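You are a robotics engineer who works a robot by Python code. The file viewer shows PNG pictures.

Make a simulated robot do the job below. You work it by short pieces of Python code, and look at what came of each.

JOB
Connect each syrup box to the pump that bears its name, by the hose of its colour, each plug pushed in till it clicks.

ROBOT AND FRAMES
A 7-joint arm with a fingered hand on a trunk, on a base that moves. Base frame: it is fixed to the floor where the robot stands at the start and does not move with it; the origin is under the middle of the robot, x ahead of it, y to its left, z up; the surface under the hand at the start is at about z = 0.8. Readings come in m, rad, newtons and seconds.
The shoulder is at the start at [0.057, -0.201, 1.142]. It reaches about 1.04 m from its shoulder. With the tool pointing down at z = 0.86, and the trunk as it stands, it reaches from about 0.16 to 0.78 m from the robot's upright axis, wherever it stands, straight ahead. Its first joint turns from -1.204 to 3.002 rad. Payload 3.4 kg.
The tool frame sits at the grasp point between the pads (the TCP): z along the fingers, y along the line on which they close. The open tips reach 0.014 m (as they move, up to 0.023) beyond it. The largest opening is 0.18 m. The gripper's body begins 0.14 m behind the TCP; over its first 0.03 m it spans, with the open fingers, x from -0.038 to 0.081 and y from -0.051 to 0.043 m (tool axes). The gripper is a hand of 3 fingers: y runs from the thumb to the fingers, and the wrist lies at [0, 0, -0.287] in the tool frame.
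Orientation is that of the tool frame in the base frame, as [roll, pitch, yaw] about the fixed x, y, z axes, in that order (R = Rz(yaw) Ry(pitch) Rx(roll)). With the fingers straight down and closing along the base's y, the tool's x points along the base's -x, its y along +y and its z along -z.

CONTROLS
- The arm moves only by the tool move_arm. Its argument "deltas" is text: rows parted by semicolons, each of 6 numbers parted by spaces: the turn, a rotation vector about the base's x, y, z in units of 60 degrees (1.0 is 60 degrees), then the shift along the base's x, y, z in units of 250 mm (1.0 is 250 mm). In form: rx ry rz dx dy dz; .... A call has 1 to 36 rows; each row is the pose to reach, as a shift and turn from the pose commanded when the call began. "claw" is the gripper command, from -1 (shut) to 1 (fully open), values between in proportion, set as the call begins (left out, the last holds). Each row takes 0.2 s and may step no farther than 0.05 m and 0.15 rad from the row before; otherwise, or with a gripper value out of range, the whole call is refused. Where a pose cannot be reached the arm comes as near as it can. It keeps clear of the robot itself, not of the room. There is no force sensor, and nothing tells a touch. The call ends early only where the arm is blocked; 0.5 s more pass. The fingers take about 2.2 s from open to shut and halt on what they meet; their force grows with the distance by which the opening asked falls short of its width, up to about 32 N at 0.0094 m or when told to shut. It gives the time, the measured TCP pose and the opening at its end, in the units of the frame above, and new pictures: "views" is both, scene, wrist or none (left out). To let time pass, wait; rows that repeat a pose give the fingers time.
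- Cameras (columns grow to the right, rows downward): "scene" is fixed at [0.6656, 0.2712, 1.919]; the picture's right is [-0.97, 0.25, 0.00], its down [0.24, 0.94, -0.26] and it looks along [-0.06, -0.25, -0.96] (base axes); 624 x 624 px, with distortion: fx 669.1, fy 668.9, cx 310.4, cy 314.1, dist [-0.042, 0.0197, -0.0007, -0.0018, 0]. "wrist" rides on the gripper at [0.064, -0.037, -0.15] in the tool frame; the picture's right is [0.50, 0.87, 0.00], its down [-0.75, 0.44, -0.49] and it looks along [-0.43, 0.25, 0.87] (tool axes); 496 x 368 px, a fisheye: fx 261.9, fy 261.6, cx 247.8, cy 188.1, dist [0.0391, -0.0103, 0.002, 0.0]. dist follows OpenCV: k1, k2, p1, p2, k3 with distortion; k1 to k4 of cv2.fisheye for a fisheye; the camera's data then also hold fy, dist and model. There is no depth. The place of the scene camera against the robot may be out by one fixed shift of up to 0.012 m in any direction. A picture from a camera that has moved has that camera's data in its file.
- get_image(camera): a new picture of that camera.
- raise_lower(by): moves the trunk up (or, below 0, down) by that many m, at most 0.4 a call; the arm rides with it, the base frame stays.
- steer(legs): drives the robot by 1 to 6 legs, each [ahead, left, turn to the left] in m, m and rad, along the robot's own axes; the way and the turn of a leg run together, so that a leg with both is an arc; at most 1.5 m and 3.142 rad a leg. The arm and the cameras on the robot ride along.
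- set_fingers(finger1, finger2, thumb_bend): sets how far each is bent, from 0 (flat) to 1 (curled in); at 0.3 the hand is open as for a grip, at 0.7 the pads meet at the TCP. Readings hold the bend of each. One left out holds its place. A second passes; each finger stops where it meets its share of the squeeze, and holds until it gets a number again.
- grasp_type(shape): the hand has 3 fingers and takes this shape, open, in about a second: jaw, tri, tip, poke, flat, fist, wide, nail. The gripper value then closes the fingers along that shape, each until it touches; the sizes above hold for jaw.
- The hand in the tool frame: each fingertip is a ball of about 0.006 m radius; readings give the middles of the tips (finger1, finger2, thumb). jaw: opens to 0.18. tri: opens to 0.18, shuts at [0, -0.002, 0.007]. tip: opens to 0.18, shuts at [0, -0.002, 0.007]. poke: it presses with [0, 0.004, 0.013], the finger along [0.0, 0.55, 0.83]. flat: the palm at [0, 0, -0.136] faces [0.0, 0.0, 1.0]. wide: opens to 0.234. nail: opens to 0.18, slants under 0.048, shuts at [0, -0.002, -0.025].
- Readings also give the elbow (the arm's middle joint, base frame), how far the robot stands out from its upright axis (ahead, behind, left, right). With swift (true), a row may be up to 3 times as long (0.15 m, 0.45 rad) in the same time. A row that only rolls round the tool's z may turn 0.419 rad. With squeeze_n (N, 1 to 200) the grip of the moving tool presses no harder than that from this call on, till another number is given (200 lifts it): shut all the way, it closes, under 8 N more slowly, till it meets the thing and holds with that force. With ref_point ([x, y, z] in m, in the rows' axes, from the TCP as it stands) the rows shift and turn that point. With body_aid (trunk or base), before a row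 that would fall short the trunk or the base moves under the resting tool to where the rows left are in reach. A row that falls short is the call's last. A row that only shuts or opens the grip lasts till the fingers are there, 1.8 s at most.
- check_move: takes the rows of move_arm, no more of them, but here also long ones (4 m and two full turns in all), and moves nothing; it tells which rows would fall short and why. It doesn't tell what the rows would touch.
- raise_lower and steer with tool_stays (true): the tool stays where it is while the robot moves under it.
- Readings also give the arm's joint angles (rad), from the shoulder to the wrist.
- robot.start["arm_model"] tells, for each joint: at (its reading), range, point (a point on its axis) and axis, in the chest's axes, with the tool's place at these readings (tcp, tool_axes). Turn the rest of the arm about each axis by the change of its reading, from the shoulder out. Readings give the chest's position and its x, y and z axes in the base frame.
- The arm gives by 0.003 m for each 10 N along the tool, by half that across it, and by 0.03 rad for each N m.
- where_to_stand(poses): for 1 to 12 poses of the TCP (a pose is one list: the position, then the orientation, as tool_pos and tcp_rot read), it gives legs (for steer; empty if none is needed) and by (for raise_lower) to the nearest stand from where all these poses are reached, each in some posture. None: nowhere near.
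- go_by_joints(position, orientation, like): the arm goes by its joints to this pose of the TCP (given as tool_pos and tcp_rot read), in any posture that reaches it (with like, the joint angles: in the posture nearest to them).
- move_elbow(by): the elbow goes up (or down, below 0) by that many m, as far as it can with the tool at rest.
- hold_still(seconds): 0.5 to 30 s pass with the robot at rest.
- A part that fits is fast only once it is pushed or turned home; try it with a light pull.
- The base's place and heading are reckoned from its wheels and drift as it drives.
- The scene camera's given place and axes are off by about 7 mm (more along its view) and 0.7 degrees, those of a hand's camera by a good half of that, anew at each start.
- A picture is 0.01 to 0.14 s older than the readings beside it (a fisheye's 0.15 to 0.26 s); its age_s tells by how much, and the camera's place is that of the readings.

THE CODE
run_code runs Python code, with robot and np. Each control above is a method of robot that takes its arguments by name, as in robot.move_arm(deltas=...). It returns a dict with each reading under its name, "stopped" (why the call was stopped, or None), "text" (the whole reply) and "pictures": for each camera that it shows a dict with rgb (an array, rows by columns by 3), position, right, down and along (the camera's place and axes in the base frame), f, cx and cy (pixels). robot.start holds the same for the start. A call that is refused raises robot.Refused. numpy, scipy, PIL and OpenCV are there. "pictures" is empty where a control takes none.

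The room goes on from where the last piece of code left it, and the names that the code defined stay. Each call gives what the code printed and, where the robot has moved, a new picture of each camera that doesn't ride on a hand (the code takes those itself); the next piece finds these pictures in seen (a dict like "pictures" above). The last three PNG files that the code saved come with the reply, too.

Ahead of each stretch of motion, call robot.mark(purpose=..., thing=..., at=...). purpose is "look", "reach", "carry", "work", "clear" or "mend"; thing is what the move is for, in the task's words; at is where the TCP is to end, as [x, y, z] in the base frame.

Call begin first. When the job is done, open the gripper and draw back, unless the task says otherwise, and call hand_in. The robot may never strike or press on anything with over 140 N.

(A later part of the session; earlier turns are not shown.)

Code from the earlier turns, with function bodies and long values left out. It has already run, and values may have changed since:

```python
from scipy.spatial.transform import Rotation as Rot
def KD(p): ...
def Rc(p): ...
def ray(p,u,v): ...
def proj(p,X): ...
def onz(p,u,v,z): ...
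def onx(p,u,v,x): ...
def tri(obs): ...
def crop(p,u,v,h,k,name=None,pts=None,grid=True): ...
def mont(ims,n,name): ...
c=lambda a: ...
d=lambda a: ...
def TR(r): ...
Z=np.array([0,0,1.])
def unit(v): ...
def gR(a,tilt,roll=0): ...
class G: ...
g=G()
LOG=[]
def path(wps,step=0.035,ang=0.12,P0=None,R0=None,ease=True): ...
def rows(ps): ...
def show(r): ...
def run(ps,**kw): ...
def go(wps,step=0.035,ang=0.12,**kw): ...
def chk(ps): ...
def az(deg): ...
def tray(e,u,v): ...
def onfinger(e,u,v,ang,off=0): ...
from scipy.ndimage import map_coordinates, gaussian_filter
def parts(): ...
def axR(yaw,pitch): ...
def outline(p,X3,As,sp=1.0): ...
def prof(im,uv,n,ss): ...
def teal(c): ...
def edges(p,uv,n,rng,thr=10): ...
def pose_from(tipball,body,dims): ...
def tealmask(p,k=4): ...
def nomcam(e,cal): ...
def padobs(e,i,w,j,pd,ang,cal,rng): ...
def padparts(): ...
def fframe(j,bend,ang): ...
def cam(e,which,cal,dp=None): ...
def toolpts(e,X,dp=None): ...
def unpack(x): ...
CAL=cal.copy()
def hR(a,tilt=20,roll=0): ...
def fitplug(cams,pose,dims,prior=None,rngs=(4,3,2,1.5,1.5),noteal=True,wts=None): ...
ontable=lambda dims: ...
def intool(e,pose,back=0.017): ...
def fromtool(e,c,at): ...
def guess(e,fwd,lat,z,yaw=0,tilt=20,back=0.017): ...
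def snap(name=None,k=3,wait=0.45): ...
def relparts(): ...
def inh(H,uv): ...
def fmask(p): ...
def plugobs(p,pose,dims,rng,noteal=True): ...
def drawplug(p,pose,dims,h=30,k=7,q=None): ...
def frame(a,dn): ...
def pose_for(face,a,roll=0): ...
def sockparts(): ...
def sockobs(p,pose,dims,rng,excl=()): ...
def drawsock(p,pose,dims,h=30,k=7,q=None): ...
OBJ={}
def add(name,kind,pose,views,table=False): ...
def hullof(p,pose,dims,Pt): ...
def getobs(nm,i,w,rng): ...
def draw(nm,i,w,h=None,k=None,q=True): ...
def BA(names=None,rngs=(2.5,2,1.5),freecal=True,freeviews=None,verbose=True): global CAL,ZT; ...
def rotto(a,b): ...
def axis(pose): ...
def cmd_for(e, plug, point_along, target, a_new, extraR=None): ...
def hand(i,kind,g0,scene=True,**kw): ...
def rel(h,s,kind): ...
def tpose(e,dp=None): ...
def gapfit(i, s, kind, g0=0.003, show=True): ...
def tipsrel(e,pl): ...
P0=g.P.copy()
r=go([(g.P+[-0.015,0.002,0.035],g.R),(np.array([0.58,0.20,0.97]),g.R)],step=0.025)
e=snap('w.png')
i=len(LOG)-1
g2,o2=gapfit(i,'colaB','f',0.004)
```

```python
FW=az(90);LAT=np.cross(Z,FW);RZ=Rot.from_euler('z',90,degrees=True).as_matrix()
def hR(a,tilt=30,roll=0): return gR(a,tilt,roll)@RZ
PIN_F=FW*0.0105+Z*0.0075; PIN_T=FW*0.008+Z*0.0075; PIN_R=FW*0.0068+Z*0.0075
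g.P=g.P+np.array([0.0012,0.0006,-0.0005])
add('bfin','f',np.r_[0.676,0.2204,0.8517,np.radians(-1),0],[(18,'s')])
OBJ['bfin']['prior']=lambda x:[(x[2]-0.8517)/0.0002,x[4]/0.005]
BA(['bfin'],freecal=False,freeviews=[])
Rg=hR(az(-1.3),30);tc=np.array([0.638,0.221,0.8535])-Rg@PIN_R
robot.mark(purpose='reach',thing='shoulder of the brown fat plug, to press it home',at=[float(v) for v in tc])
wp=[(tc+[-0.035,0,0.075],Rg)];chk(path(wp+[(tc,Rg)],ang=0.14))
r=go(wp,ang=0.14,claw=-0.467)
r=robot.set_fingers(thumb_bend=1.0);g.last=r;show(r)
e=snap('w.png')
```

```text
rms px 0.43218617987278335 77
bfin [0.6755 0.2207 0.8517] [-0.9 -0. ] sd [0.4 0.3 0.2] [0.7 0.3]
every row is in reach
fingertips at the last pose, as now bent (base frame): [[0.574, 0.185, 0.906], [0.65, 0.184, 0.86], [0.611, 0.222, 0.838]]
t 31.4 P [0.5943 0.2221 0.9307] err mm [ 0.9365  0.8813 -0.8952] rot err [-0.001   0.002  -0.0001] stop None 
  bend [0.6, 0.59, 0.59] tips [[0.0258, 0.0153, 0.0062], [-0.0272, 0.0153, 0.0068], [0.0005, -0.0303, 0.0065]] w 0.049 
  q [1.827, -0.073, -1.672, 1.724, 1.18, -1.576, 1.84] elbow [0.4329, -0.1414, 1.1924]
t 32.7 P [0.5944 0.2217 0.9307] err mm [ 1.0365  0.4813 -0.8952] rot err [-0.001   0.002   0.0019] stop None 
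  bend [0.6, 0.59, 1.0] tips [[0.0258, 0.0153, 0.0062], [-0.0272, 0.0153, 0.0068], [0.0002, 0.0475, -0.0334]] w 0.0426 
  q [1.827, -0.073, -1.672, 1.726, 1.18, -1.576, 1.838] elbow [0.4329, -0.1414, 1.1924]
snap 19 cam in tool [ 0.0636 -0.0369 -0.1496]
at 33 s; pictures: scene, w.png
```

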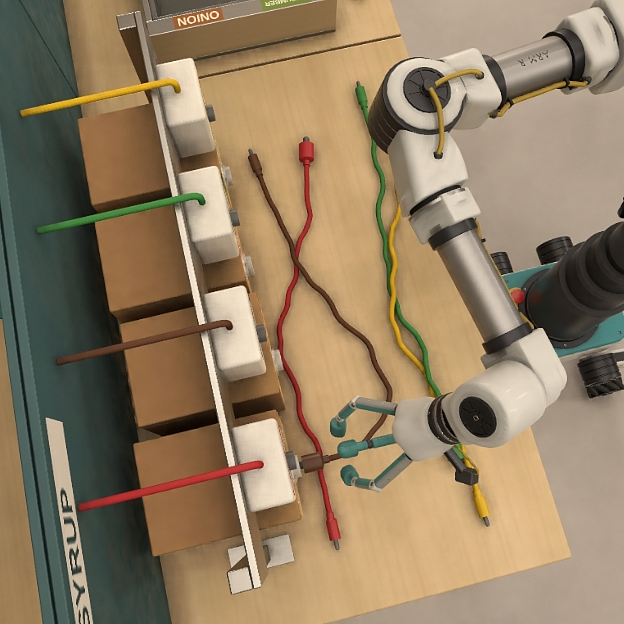

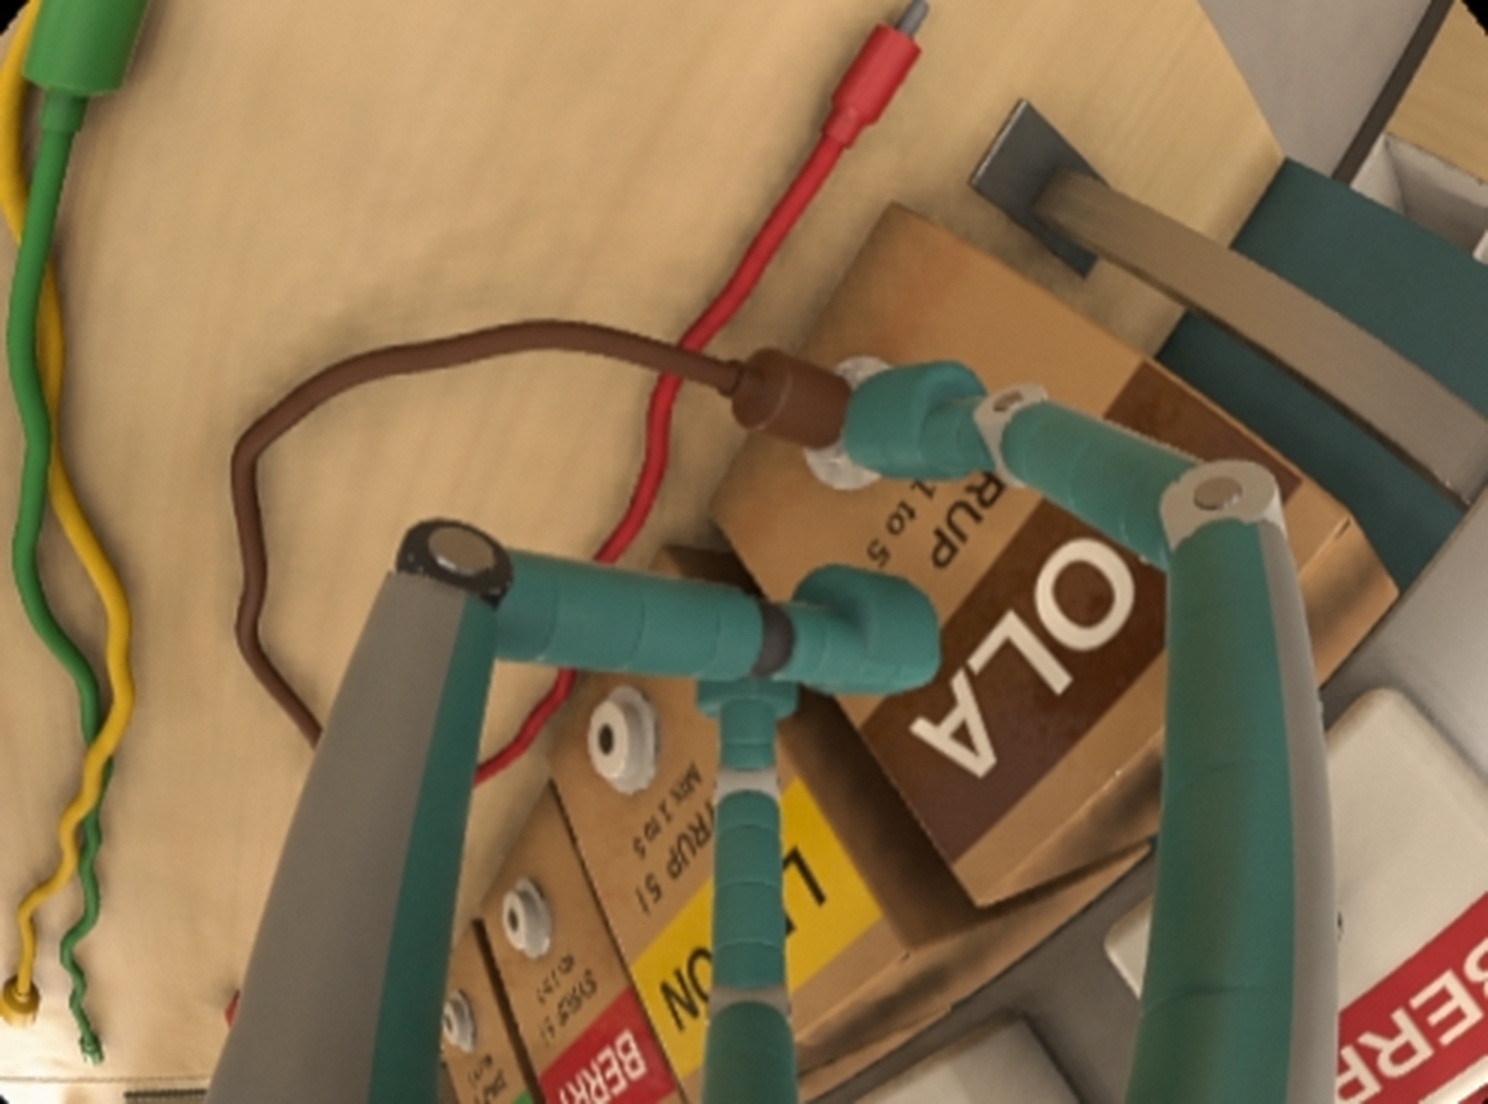

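```python
del OBJ['bfin']['prior'];OBJ['bfin']['views']=[(18,'s'),(19,'w'),(18,'w')]
OBJ['rt']['views']+=[(19,'w'),(14,'w')];OBJ['lemonB']['views']+=[(19,'w'),(18,'w')];OBJ['gf']['views']+=[(18,'w')];OBJ['yt']['views']+=[(18,'w')]
OBJ.pop('h13',None)
e=LOG[19];p=cam(e,'w',CAL);SC=cam(LOG[0],'s',CAL)
for nm,uvw,uvs in [('berryB',(514,917),(252,264.5)),('greenB',(449,1019),(230.5,175))]:
    X,er=tri([(p,d(uvw[0]),d(uvw[1])),(SC,*uvs)]);print(X,er);X=onz(SC,*uvs,0.852);add(nm,'B',np.r_[X,-0.01,0],[(19,'w'),(0,'w'),(0,'s')])
BA(rngs=(2.5,2,1.5))
mont([draw('bfin',19,'w'),draw('bfin',18,'s'),draw('rt',19,'w'),draw('lemonB',19,'w')]+[draw(n,i,w) for n in('berryB','greenB') for i,w in OBJ[n]['views']],4,'a.png')
```

```text
[ 0.6789 -0.1212  0.8483] [np.float64(0.0004144410384567128), np.float64(0.0004144410384567901)]
[ 0.6785 -0.2938  0.8469] [np.float64(0.0003036196577931873), np.float64(0.0003036196577932869)]
rms px 0.34708687974733227 3980
CAL [-0.0009  0.0021  0.007  -0.0024  0.002   0.0043  0.0017 -0.0025  0.003
  0.0067 -0.0028 -0.0002] 
 sd [0.0011 0.0012 0.0013 0.0004 0.0003 0.0006 0.002  0.0035 0.0016 0.0039
 0.0022 0.0018] ZT 0.8003643510046955 {'f': array([0.0137, 0.0299, 0.006 , 0.0171, 0.0061, 0.0125]), 't': array([0.0089, 0.03  , 0.0036, 0.0165, 0.0061, 0.0125]), 'B': array([0.0168, 0.0065, 0.011 ]), 'P': array([0.012 , 0.0035, 0.01  ])}
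bf [0.5009 0.3644 0.8138] [99.6 -0.5] sd [0.3 0.3 0.8] [0.2 0.4]
gf [0.4321 0.2721 0.8137] [90.  -3.2] sd [0.3 0.3 0.8] [0.3 0.4]
rt [0.6535 0.3449 0.809 ] [88.4 -0.1] sd [0.4 0.4 0.8] [0.4 0.7]
yt [0.413  0.369  0.8089] [92.1 -1.1] sd [0.4 0.4 0.8] [0.4 0.7]
h10 [0.6165 0.2217 0.8554] [-0.1  2.6] sd [0.4 0.3 0.8] [0.4 0.6]
colaB [0.6813 0.2207 0.8501] [-1.7  0. ] sd [0.4 0.4 0.8] [0.5 0.1]
lemonB [0.6691 0.0502 0.8504] [-0.5 -0. ] sd [0.5 0.5 0.9] [0.6 0.1]
berryP [0.6831 0.2214 1.0533] [-0. -0.] sd [0.9 0.5 1.3] [0.2 0.1]
h11 [0.6599 0.2208 0.8483] [-2.2  1.6] sd [0.4 0.4 0.9] [0.5 0.7]
bfin [0.6761 0.2214 0.8504] [-0.9  0.1] sd [0.5 0.4 0.9] [0.5 1.5]
berryB [ 0.679  -0.1194  0.8505] [ 0. -0.] sd [0.7 1.  1.2] [0.8 0.1]
greenB [ 0.6783 -0.2901  0.851 ] [-0.7  0. ] sd [1.  1.5 1.5] [0.9 0.1]
at 33 s; pictures: a.png
```

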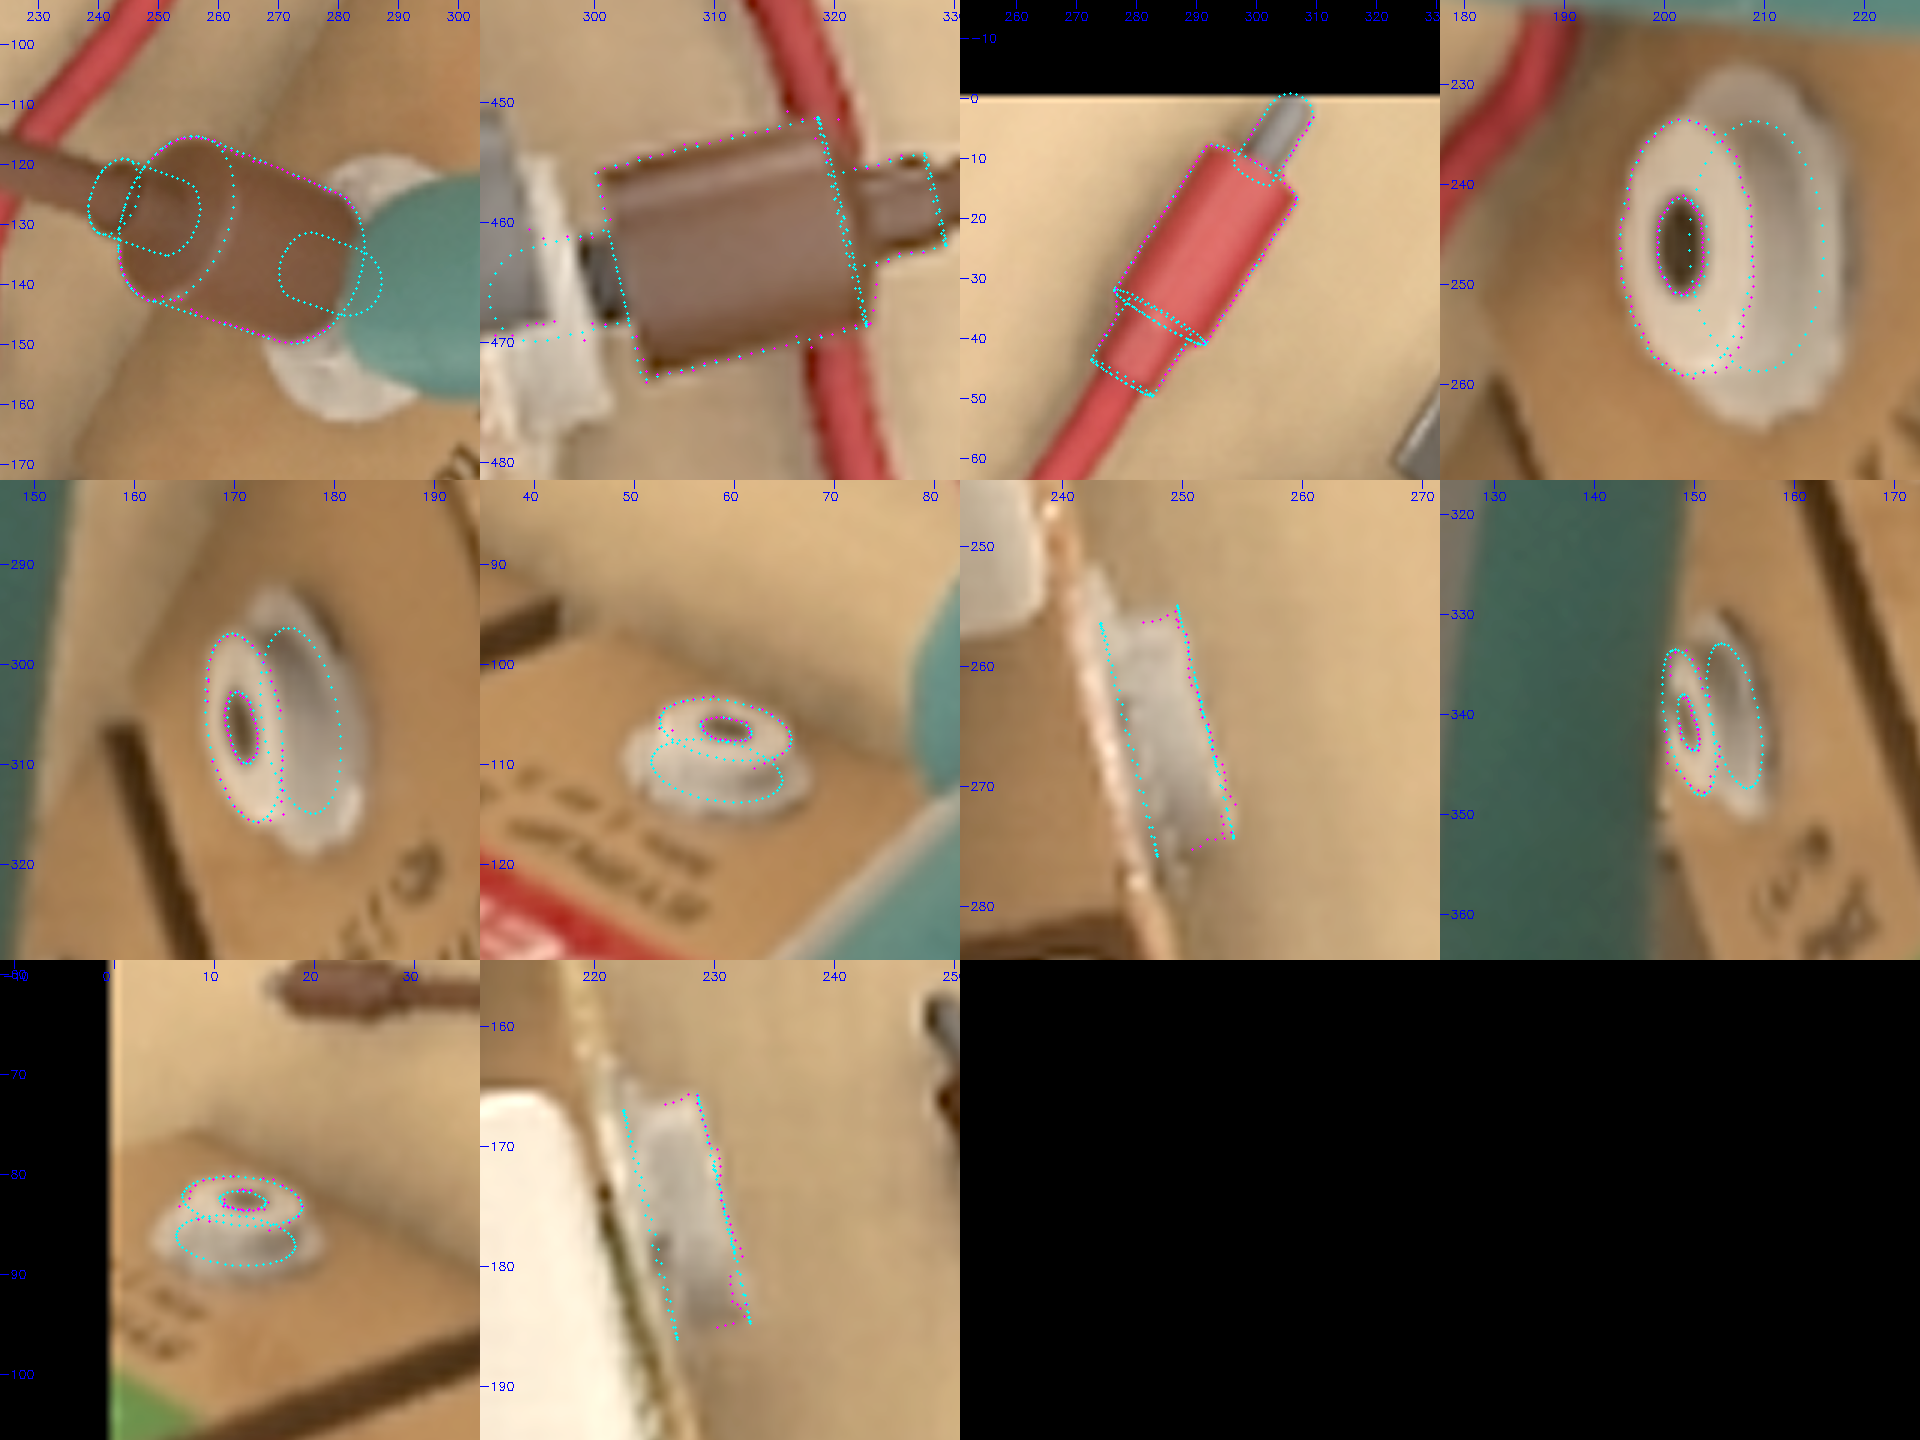

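```python
def bias(e): return tpose(e)[0]-e['cP']
pl=OBJ['bfin']['pose'];sa=az(-1.2)
tc=pl[:3]-sa*0.038+[0,0,0.002]-Rg@PIN_R-bias(LOG[19])
r=go([(tc+[-0.008,0,0.025],Rg),(tc,Rg)],step=0.02)
r=robot.set_fingers(finger1=0.72,finger2=0.72);g.last=r;show(r)
robot.mark(purpose='work',thing='press the brown fat plug home in the COLA box',at=[float(v) for v in tc+sa*0.012])
P0=g.P.copy()
r=run([(P0,g.R),(P0+sa*0.003,g.R),(P0+sa*0.003,g.R),(P0+sa*0.003,g.R)])
e=snap('w.png');i=len(LOG)-1
g2,o2=gapfit(i,'colaB','f',0.005);tipsrel(e,pl)
mont([o2,crop(e['s'],312,464,22,14)],2,'a.png')
```

```text
t 34.3 P [0.6279 0.222  0.8538] err mm [ 1.0852 -0.5896 -2.3327] rot err [-0.0029  0.0031  0.0019] stop None 
  bend [0.6, 0.59, 1.0] tips [[0.0258, 0.0153, 0.0062], [-0.0272, 0.0153, 0.0068], [-0.0003, 0.053, -0.0373]] w 0.0493 
  q [1.745, -0.089, -1.791, 1.62, 1.087, -1.452, 1.812] elbow [0.4361, -0.1348, 1.155]
t 35.6 P [0.6287 0.2245 0.8571] err mm [1.8852 1.9104 0.9673] rot err [-0.     -0.001   0.0019] stop None 
  bend [0.7, 0.68, 1.0] tips [[0.0066, 0.0028, 0.0071], [-0.0108, 0.0029, 0.0078], [-0.0003, 0.053, -0.0373]] w 0.0531 
  q [1.747, -0.089, -1.791, 1.62, 1.086, -1.45, 1.812] elbow [0.4361, -0.1348, 1.155]
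t 36.5 P [0.6292 0.2243 0.8559] err mm [-0.6141  1.7732 -0.2327] rot err [-0.002   0.      0.0049] stop None 
  bend [0.7, 0.67, 1.0] tips [[0.0058, 0.0026, 0.0072], [-0.0115, 0.0029, 0.0079], [-0.0003, 0.053, -0.0373]] w 0.0531 
  q [1.745, -0.091, -1.789, 1.614, 1.087, -1.45, 1.806] elbow [0.4361, -0.1348, 1.155]
snap 20 cam in tool [ 0.063  -0.0337 -0.1504]
gap mm 6.4 view shift [-2.2  0.1 -0.2] 48 39
tips in plug frame mm [[-37.9, 6.6, 2.3], [-37.4, -10.8, 1.8], [-16.4, 0.4, 66.0]] radial [ 6.9 10.9 66. ]
at 37 s; pictures: scene, w.png, a.png
```

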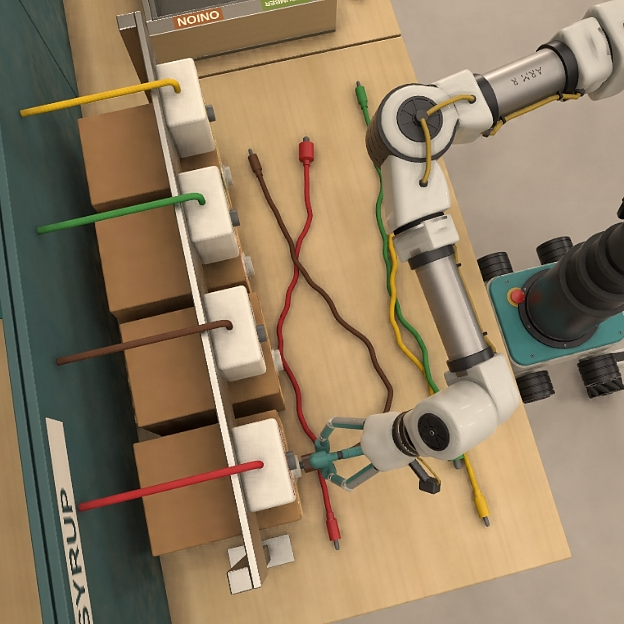

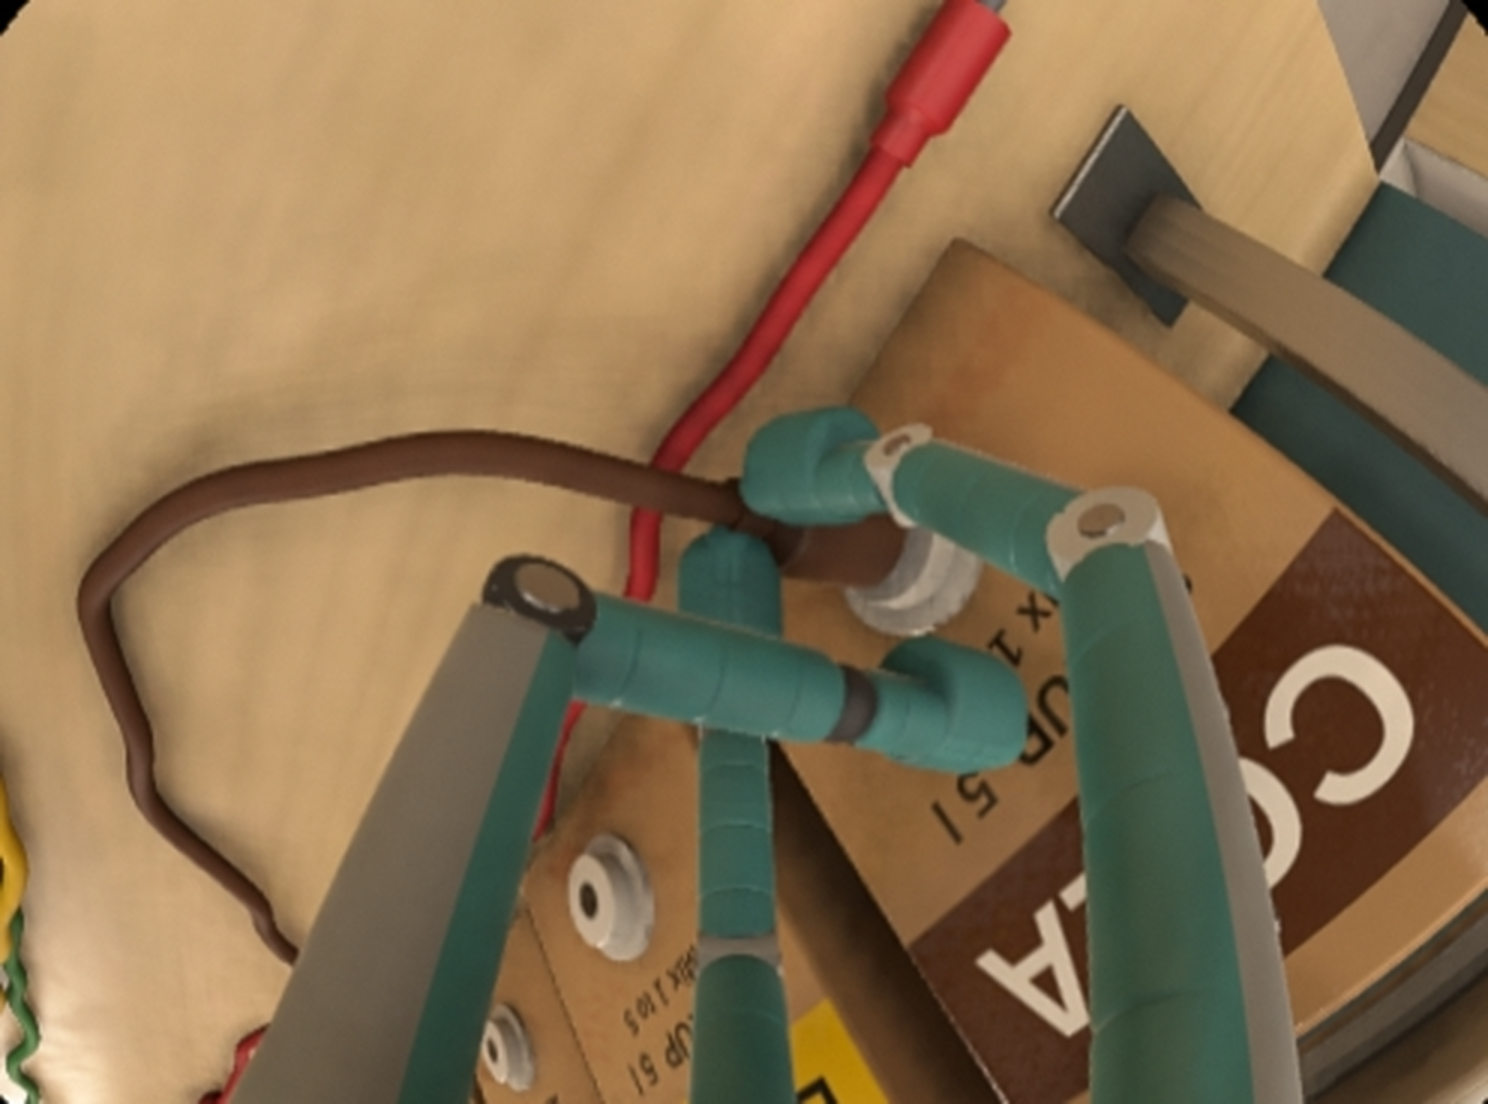

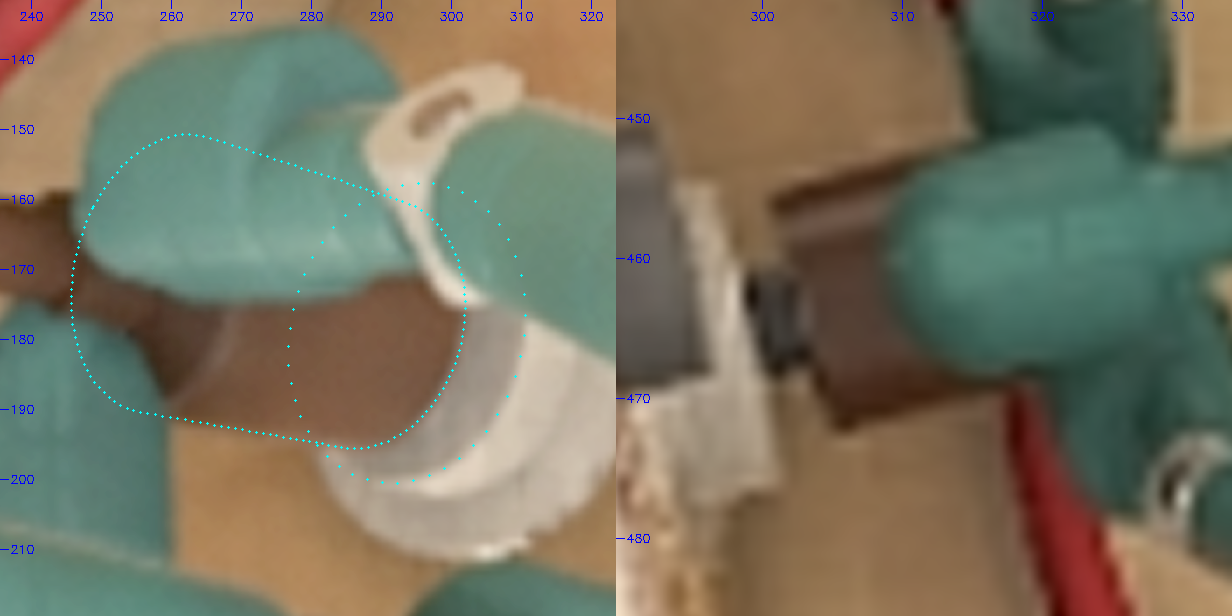

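```python
P0=g.P.copy()
r=run([(P0+sa*s,g.R) for s in (0.003,0.006,0.009,0.009,0.009,0.009)])
e=snap('w.png');i=len(LOG)-1
g2,o2=gapfit(i,'colaB','f',0.003);tipsrel(e,pl)
mont([o2,crop(e['s'],312,464,22,14)],2,'a.png')
```

```text
t 37.9 P [0.636  0.2229 0.8563] err mm [-2.8122  0.5617  0.1673] rot err [-0.0029  0.0051  0.0049] stop None 
  bend [0.71, 0.69, 1.0] tips [[0.0072, -0.0021, 0.0043], [-0.0123, -0.0023, 0.0063], [-0.0003, 0.053, -0.0373]] w 0.0544 
  q [1.742, -0.094, -1.787, 1.588, 1.094, -1.44, 1.782] elbow [0.4341, -0.1317, 1.1514]
snap 21 cam in tool [ 0.0644 -0.0368 -0.1496]
gap mm 6.7 view shift [-0.6 -1.3  1.1] 58 46
tips in plug frame mm [[-39.3, 8.3, 0.7], [-38.6, -11.2, -1.1], [-11.9, 0.8, 64.1]] radial [ 8.4 11.2 64.1]
at 38 s; pictures: scene, w.png, a.png
```

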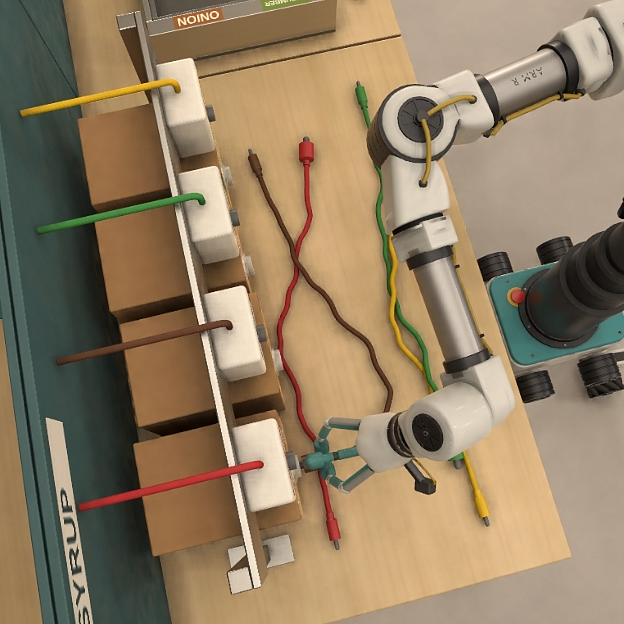

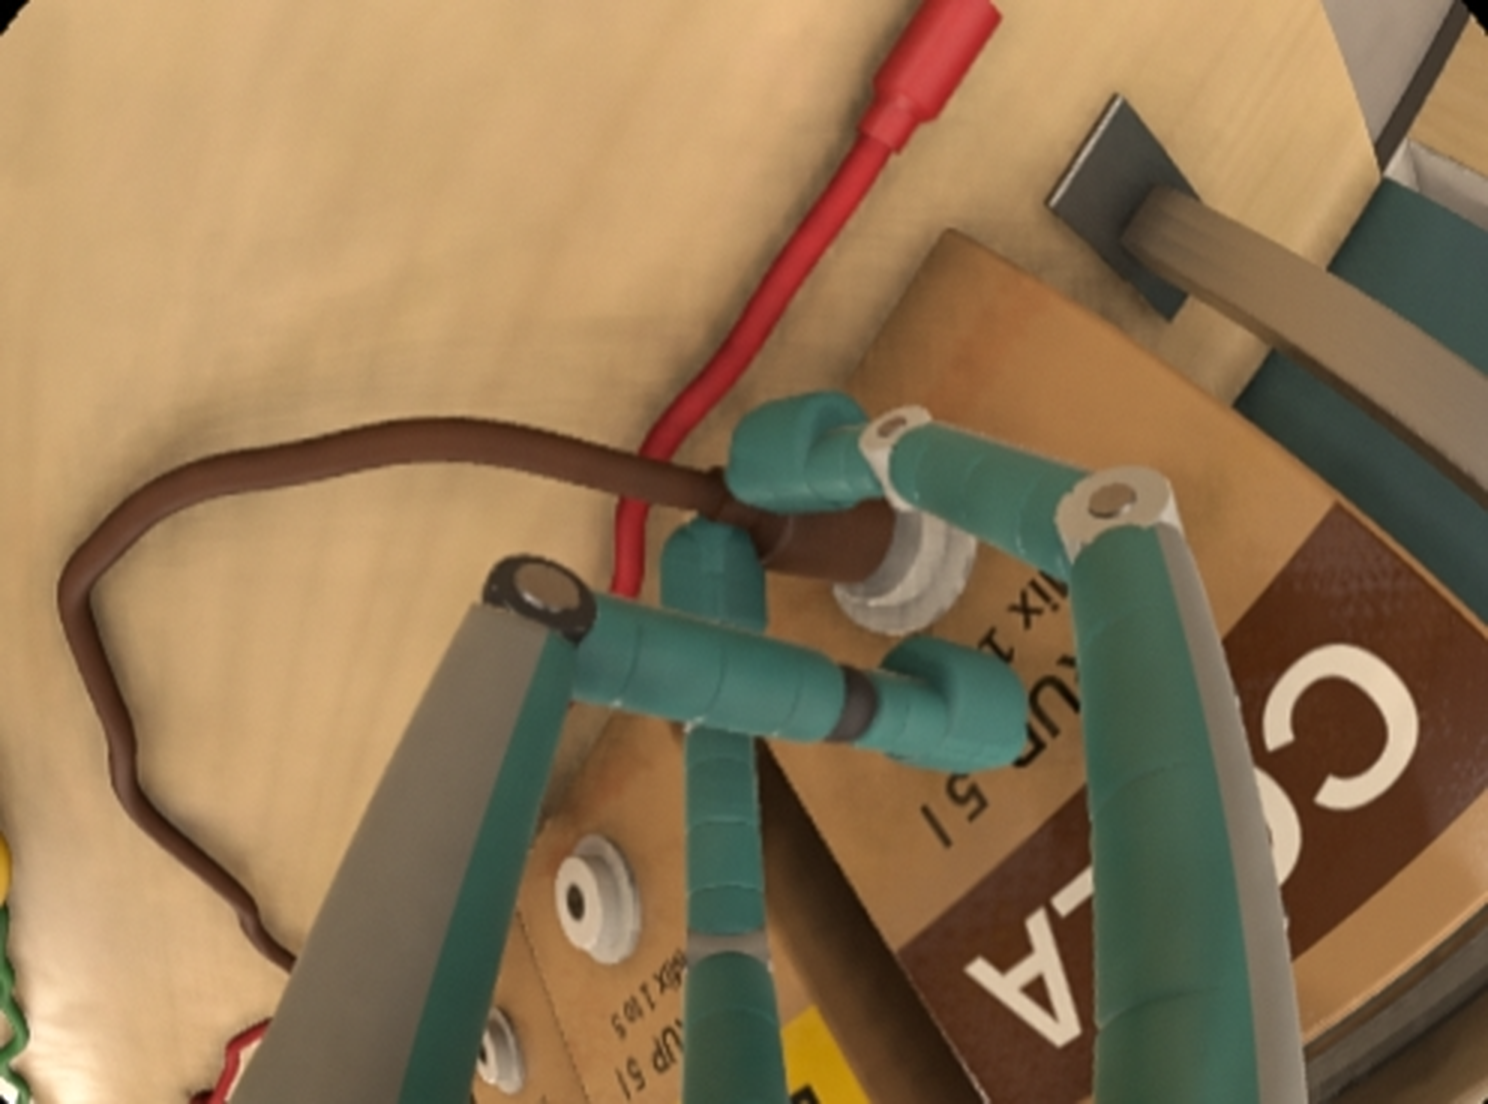

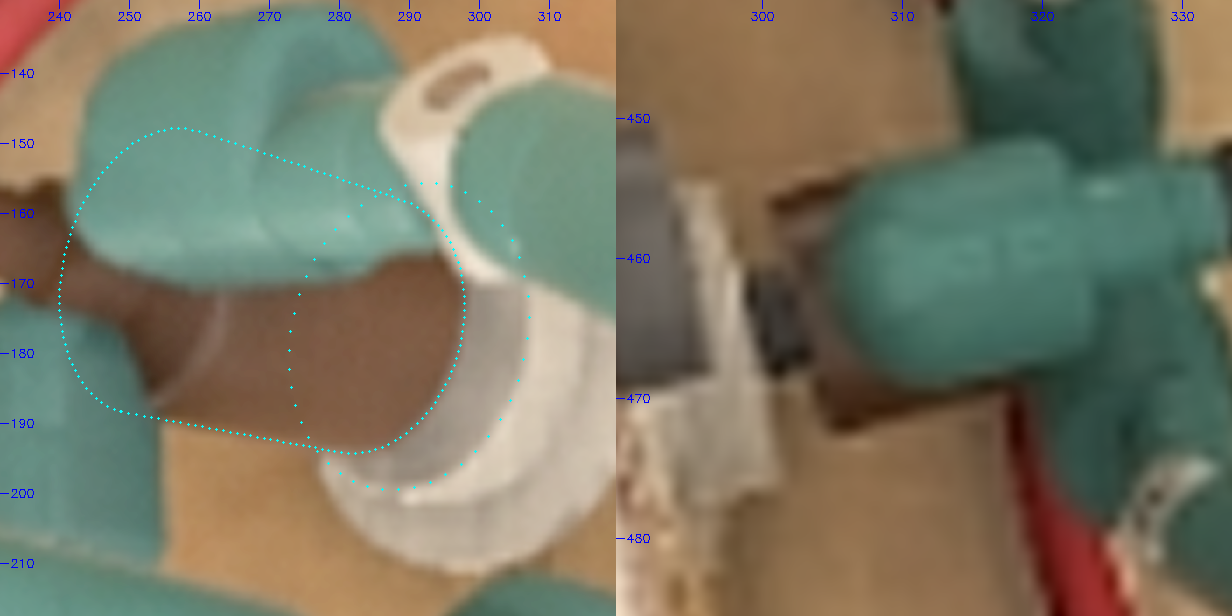

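```python
ids=[11,13,14,16,17,18,19,20,21]
mont([crop(LOG[j]['s'],305,465,14,14) for j in ids],5,'a.png')
SC=cam(LOG[0],'s',CAL);so=OBJ['colaB']['pose'];Rs=axR(*so[3:])
import matplotlib;matplotlib.use('Agg');import matplotlib.pyplot as plt
fig,axs=plt.subplots(2,1,figsize=(12,8))
xs=np.linspace(-0.016,0.006,111)
for a_,lat in zip(axs,(0.0105,-0.0105)):
    uv=proj(SC,so[:3]+np.outer(xs,Rs[:,0])+Rs[:,1]*lat)
    for j in ids[1:]:
        a_.plot(xs*1000,map_coordinates(LOG[j]['s']['rgb'][...,0].astype(float),[uv[:,1],uv[:,0]],order=3),label=str(j))
    a_.legend();a_.grid()
fig.savefig('b.png')
```

```text
Traceback (most recent call last):
  File "code36", line 5, in <module>
    import matplotlib;matplotlib.use('Agg');import matplotlib.pyplot as plt
    ^^^^^^^^^^^^^^^^^
ModuleNotFoundError: No module named 'matplotlib'
at 38 s; pictures: a.png
```

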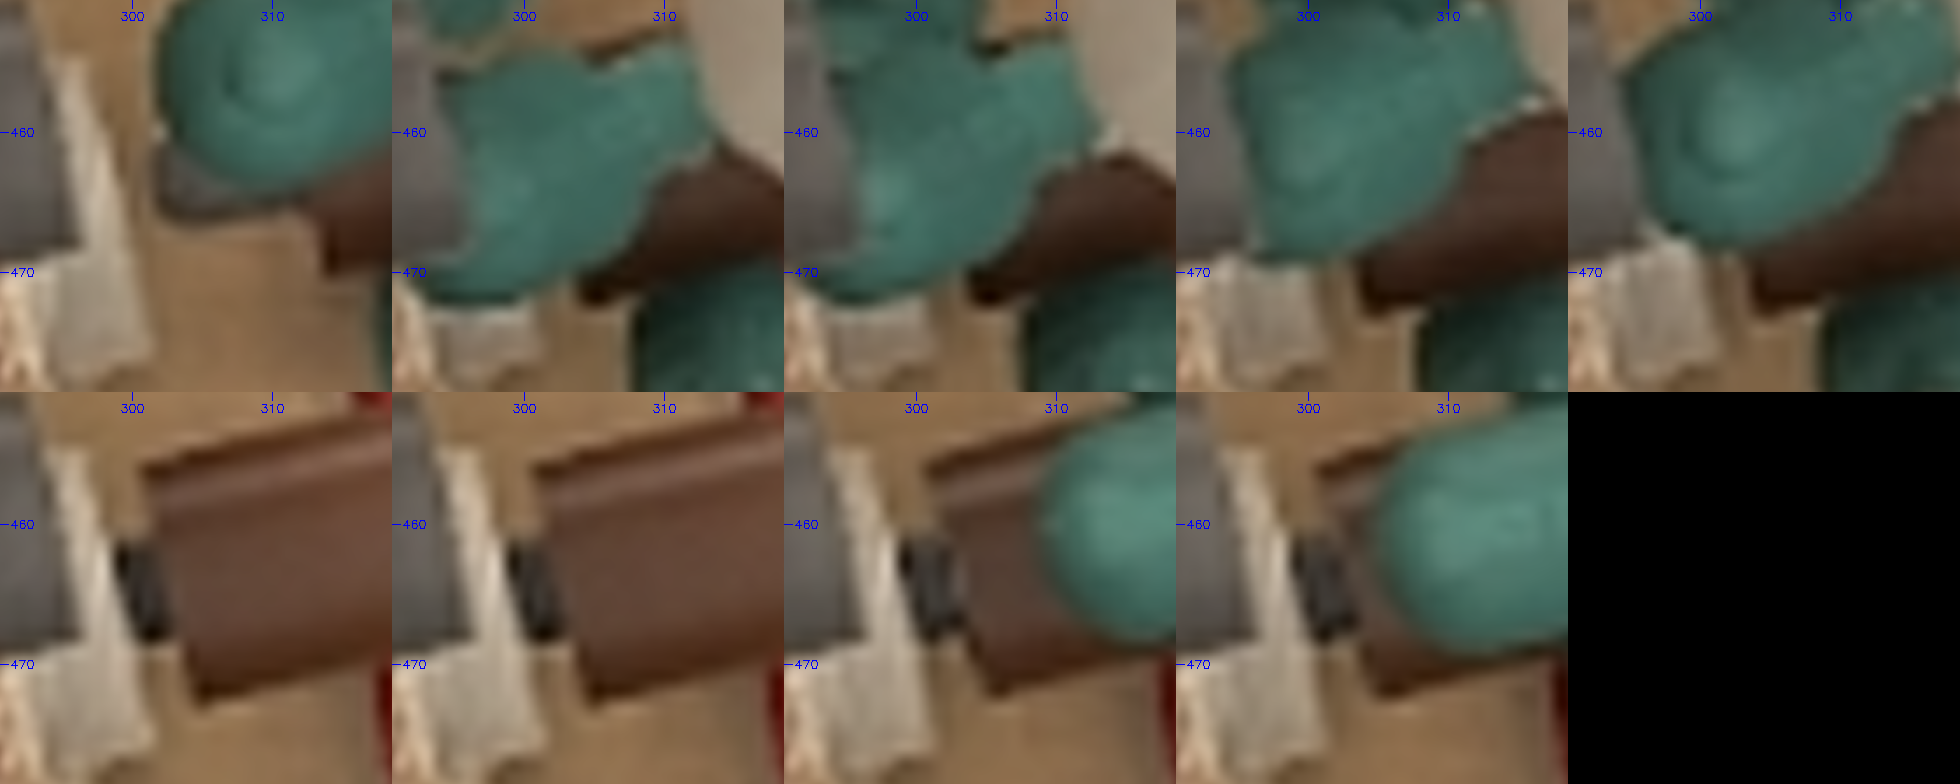

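```python
P0=g.P.copy()+[0,0.0015,-0.0005]
r=run([(P0+sa*s,g.R) for s in (0.003,0.006,0.008,0.008,0.008,0.008)])
e=snap();i=len(LOG)-1
g2,o1=gapfit(i,'colaB','f',0.004);tipsrel(e,pl)
mont([o1,crop(e['s'],305,465,22,14)],2,'a.png')
```

```text
t 39.2 P [0.6403 0.2266 0.8568] err mm [-6.5104  2.9292  1.1673] rot err [-0.0038  0.0101  0.0069] stop None 
  bend [0.72, 0.69, 1.0] tips [[0.0037, -0.0061, 0.0025], [-0.0152, -0.0058, 0.0066], [-0.0003, 0.053, -0.0373]] w 0.0566 
  q [1.74, -0.103, -1.784, 1.559, 1.1, -1.433, 1.761] elbow [0.4382, -0.1285, 1.1494]
snap 22 cam in tool [ 0.0629 -0.0372 -0.1498]
gap mm 6.4 view shift [-2.3  0.4  2.7] 59 48
tips in plug frame mm [[-39.8, 7.8, 0.8], [-37.6, -11.1, -2.6], [-7.7, 3.9, 64.4]] radial [ 7.8 11.4 64.5]
at 39 s; pictures: scene, a.png
```

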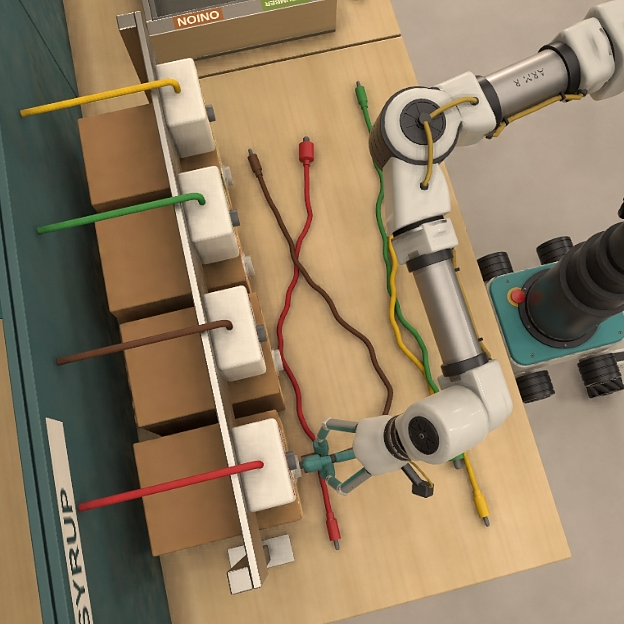

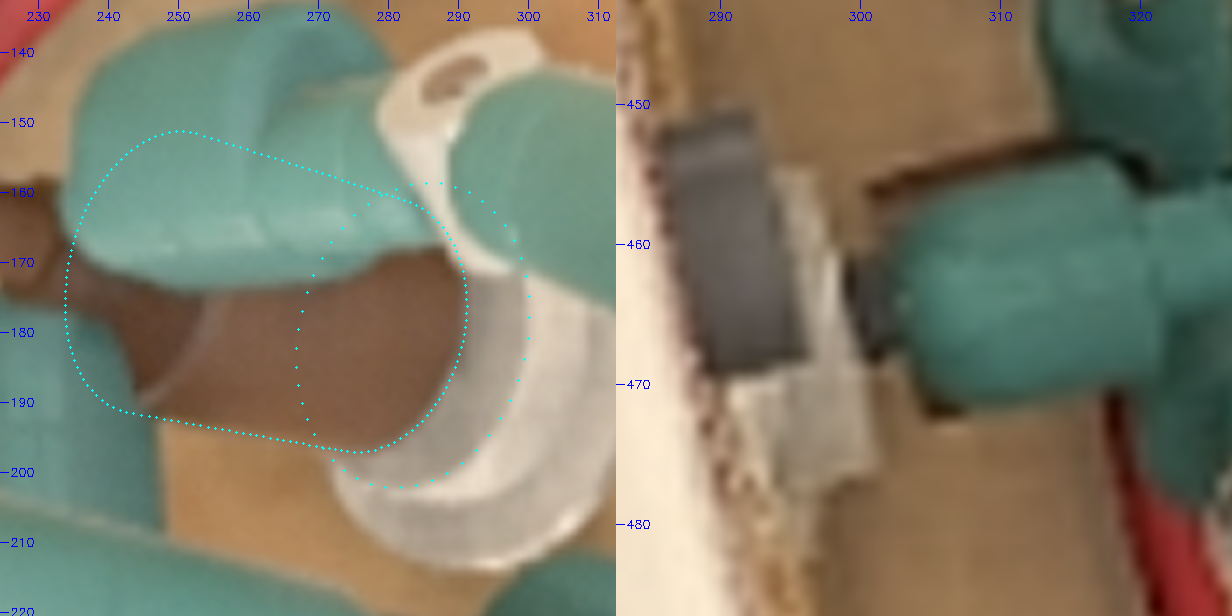

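```python
P0=g.P.copy()+[0,-0.001,0.0005]
r=run([(P0-sa*s,g.R) for s in (0.007,0.014,0.020,0.025,0.025,0.025)])
e=snap();i=len(LOG)-1
g2,o1=gapfit(i,'colaB','f',0.006);tipsrel(e,pl)
mont([o1,crop(e['s'],305,465,22,14)],2,'a.png')
```

```text
t 40.6 P [0.6255 0.224  0.8572] err mm [3.6841 0.8057 1.0673] rot err [-0.0001 -0.005   0.0009] stop None 
  bend [0.7, 0.67, 1.0] tips [[0.0058, 0.0045, 0.0073], [-0.0107, 0.0044, 0.0074], [-0.0003, 0.053, -0.0373]] w 0.0523 
  q [1.738, -0.089, -1.782, 1.63, 1.072, -1.468, 1.82] elbow [0.4374, -0.1354, 1.1511]
snap 23 cam in tool [ 0.063  -0.0355 -0.1503]
gap mm 6.7 view shift [ 0.4 -1.3 -0.2] 47 42
tips in plug frame mm [[-42.2, 7.0, 3.2], [-42.3, -9.5, 3.1], [-22.7, 0.7, 66.1]] radial [ 7.7 10.  66.1]
at 41 s; pictures: scene, a.png
```

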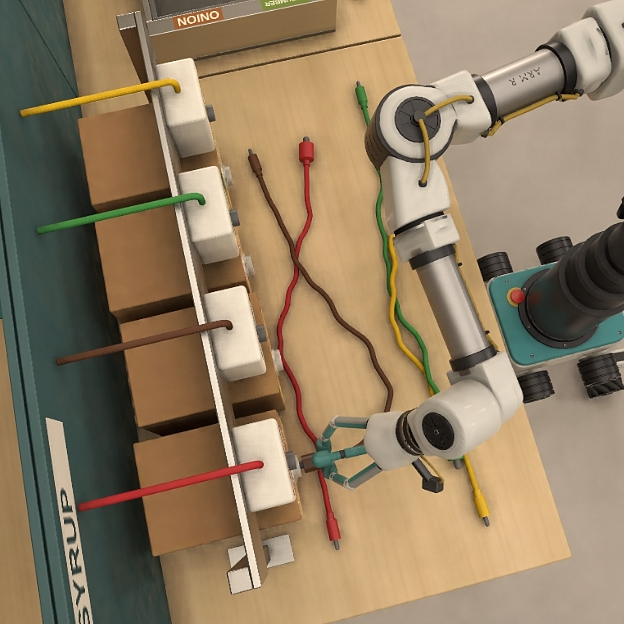

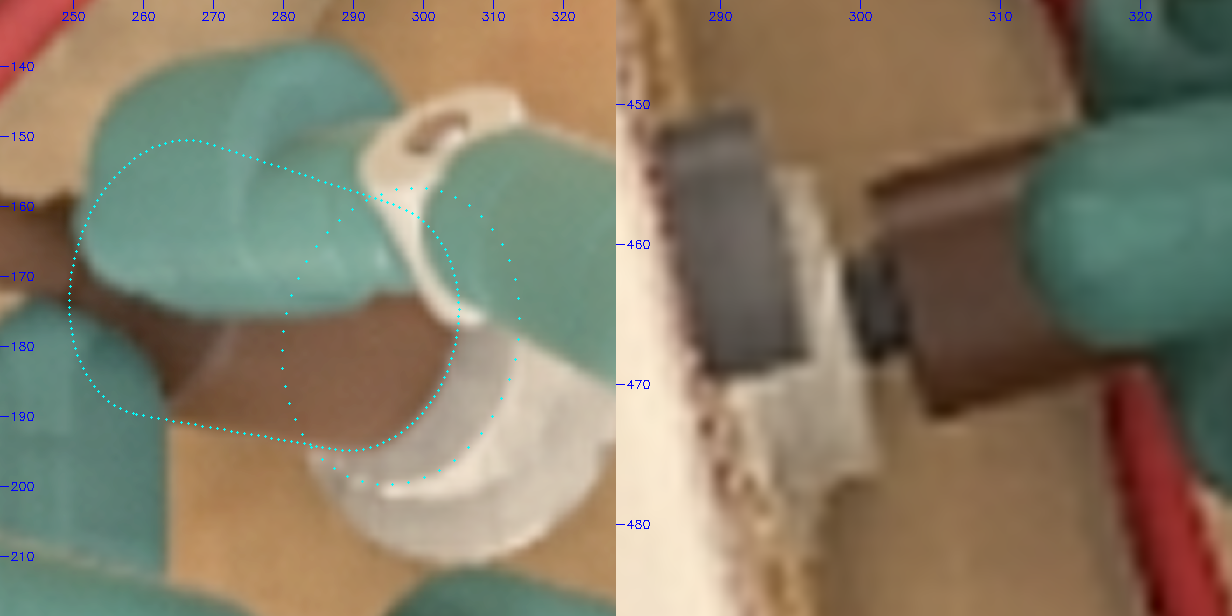

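```python
robot.mark(purpose='clear',thing='fat plug of the brown hose, latched in the COLA box',at=[0.57,0.19,0.96])
r=robot.set_fingers(finger1=0.58,finger2=0.58);g.last=r;show(r)
r=go([(g.P+[-0.012,0,0.035],g.R),(np.array([0.57,0.19,0.96]),g.R)],step=0.03)
e=snap('w.png');i=len(LOG)-1
mont([crop(e['s'],305,465,22,14)],1,'a.png')
# reach tests for what is to come
def test(name,P,R,via):
    print(name,end=': ');print(robot.check_move(deltas=rows(via+[(np.array(P),R)]))['text'].split('\n')[0])
for nm,P,h,ro in [('yellow fat',[0.37,-0.29,0.815],-107,0),('brown thin',[0.62,-0.31,0.812],-85,15),('red fat',[0.535,-0.31,0.815],-103,0),('green thin',[0.40,-0.405,0.812],-91,0)]:
    for tl in (30,22):
        test(nm+str(tl),P,hR(az(h),tl,ro),[(np.array([0.52,-0.05,0.95]),hR(az(h/2),tl)),(np.array(P)+[0,0.02,0.06],hR(az(h),tl,ro))])
print(robot.where_to_stand(poses=[[0.37,-0.29,0.815,*Rot.from_matrix(hR(az(-107),30)).as_euler('xyz')],[0.66,0.05,0.852,*Rot.from_matrix(hR(az(0),30)).as_euler('xyz')]]))
```

```text
t 41.5 P [0.6209 0.2239 0.8541] err mm [-0.9159  0.7057 -2.0327] rot err [-0.002   0.0021  0.0009] stop None 
  bend [0.57, 0.57, 1.0] tips [[0.0304, 0.0185, 0.0063], [-0.0324, 0.0185, 0.0079], [-0.0003, 0.053, -0.0373]] w 0.0498 
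  q [1.737, -0.091, -1.782, 1.635, 1.079, -1.47, 1.822] elbow [0.436, -0.1321, 1.148]
t 43.2 P [0.5703 0.1908 0.9595] err mm [ 0.3  0.8 -0.5] rot err [-0.001   0.002   0.0039] stop None 
  bend [0.57, 0.57, 1.0] tips [[0.0304, 0.0168, 0.0072], [-0.0308, 0.018, 0.0088], [-0.0003, 0.053, -0.0373]] w 0.0504 
  q [1.871, 0.01, -1.625, 1.874, 1.225, -1.63, 1.881] elbow [0.4359, -0.1723, 1.2104]
snap 24 cam in tool [ 0.0624 -0.0364 -0.1506]
yellow fat30: would fall short: row 2, 3 (row 2: joint 3, 7 at its end (1 is at the shoulder); short by 0.085 m and 0.279 rad; another posture of the arm reaches the last pose; with body_aid the robot looks for a place from which the rows are in reach)
yellow fat22: would fall short: row 2, 3 (row 2: joint 3, 7 at its end (1 is at the shoulder); short by 0.08 m and 0.279 rad; another posture of the arm reaches the last pose; with body_aid the robot looks for a place from which the rows are in reach)
brown thin30: every row is in reach
brown thin22: every row is in reach
red fat30: every row is in reach
red fat22: every row is in reach
green thin30: would fall short: row 2 (row 2: joint 4, 6 at its end (1 is at the shoulder); short by 0.114 m and 0.244 rad; another posture of the arm reaches the last pose; with body_aid the robot looks for a place from which the rows are in reach)
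green thin22: would fall short: row 2 (row 2: joint 4, 6 at its end (1 is at the shoulder); short by 0.068 m and 0.157 rad; another posture of the arm reaches the last pose; with body_aid the robot looks for a place from which the rows are in reach)
{'stopped': None, 'text': 'legs: []\nby: 0.0', 'legs': [], 'by': 0.0, 'pictures': {}}
at 43 s; pictures: scene, w.png, a.png
```

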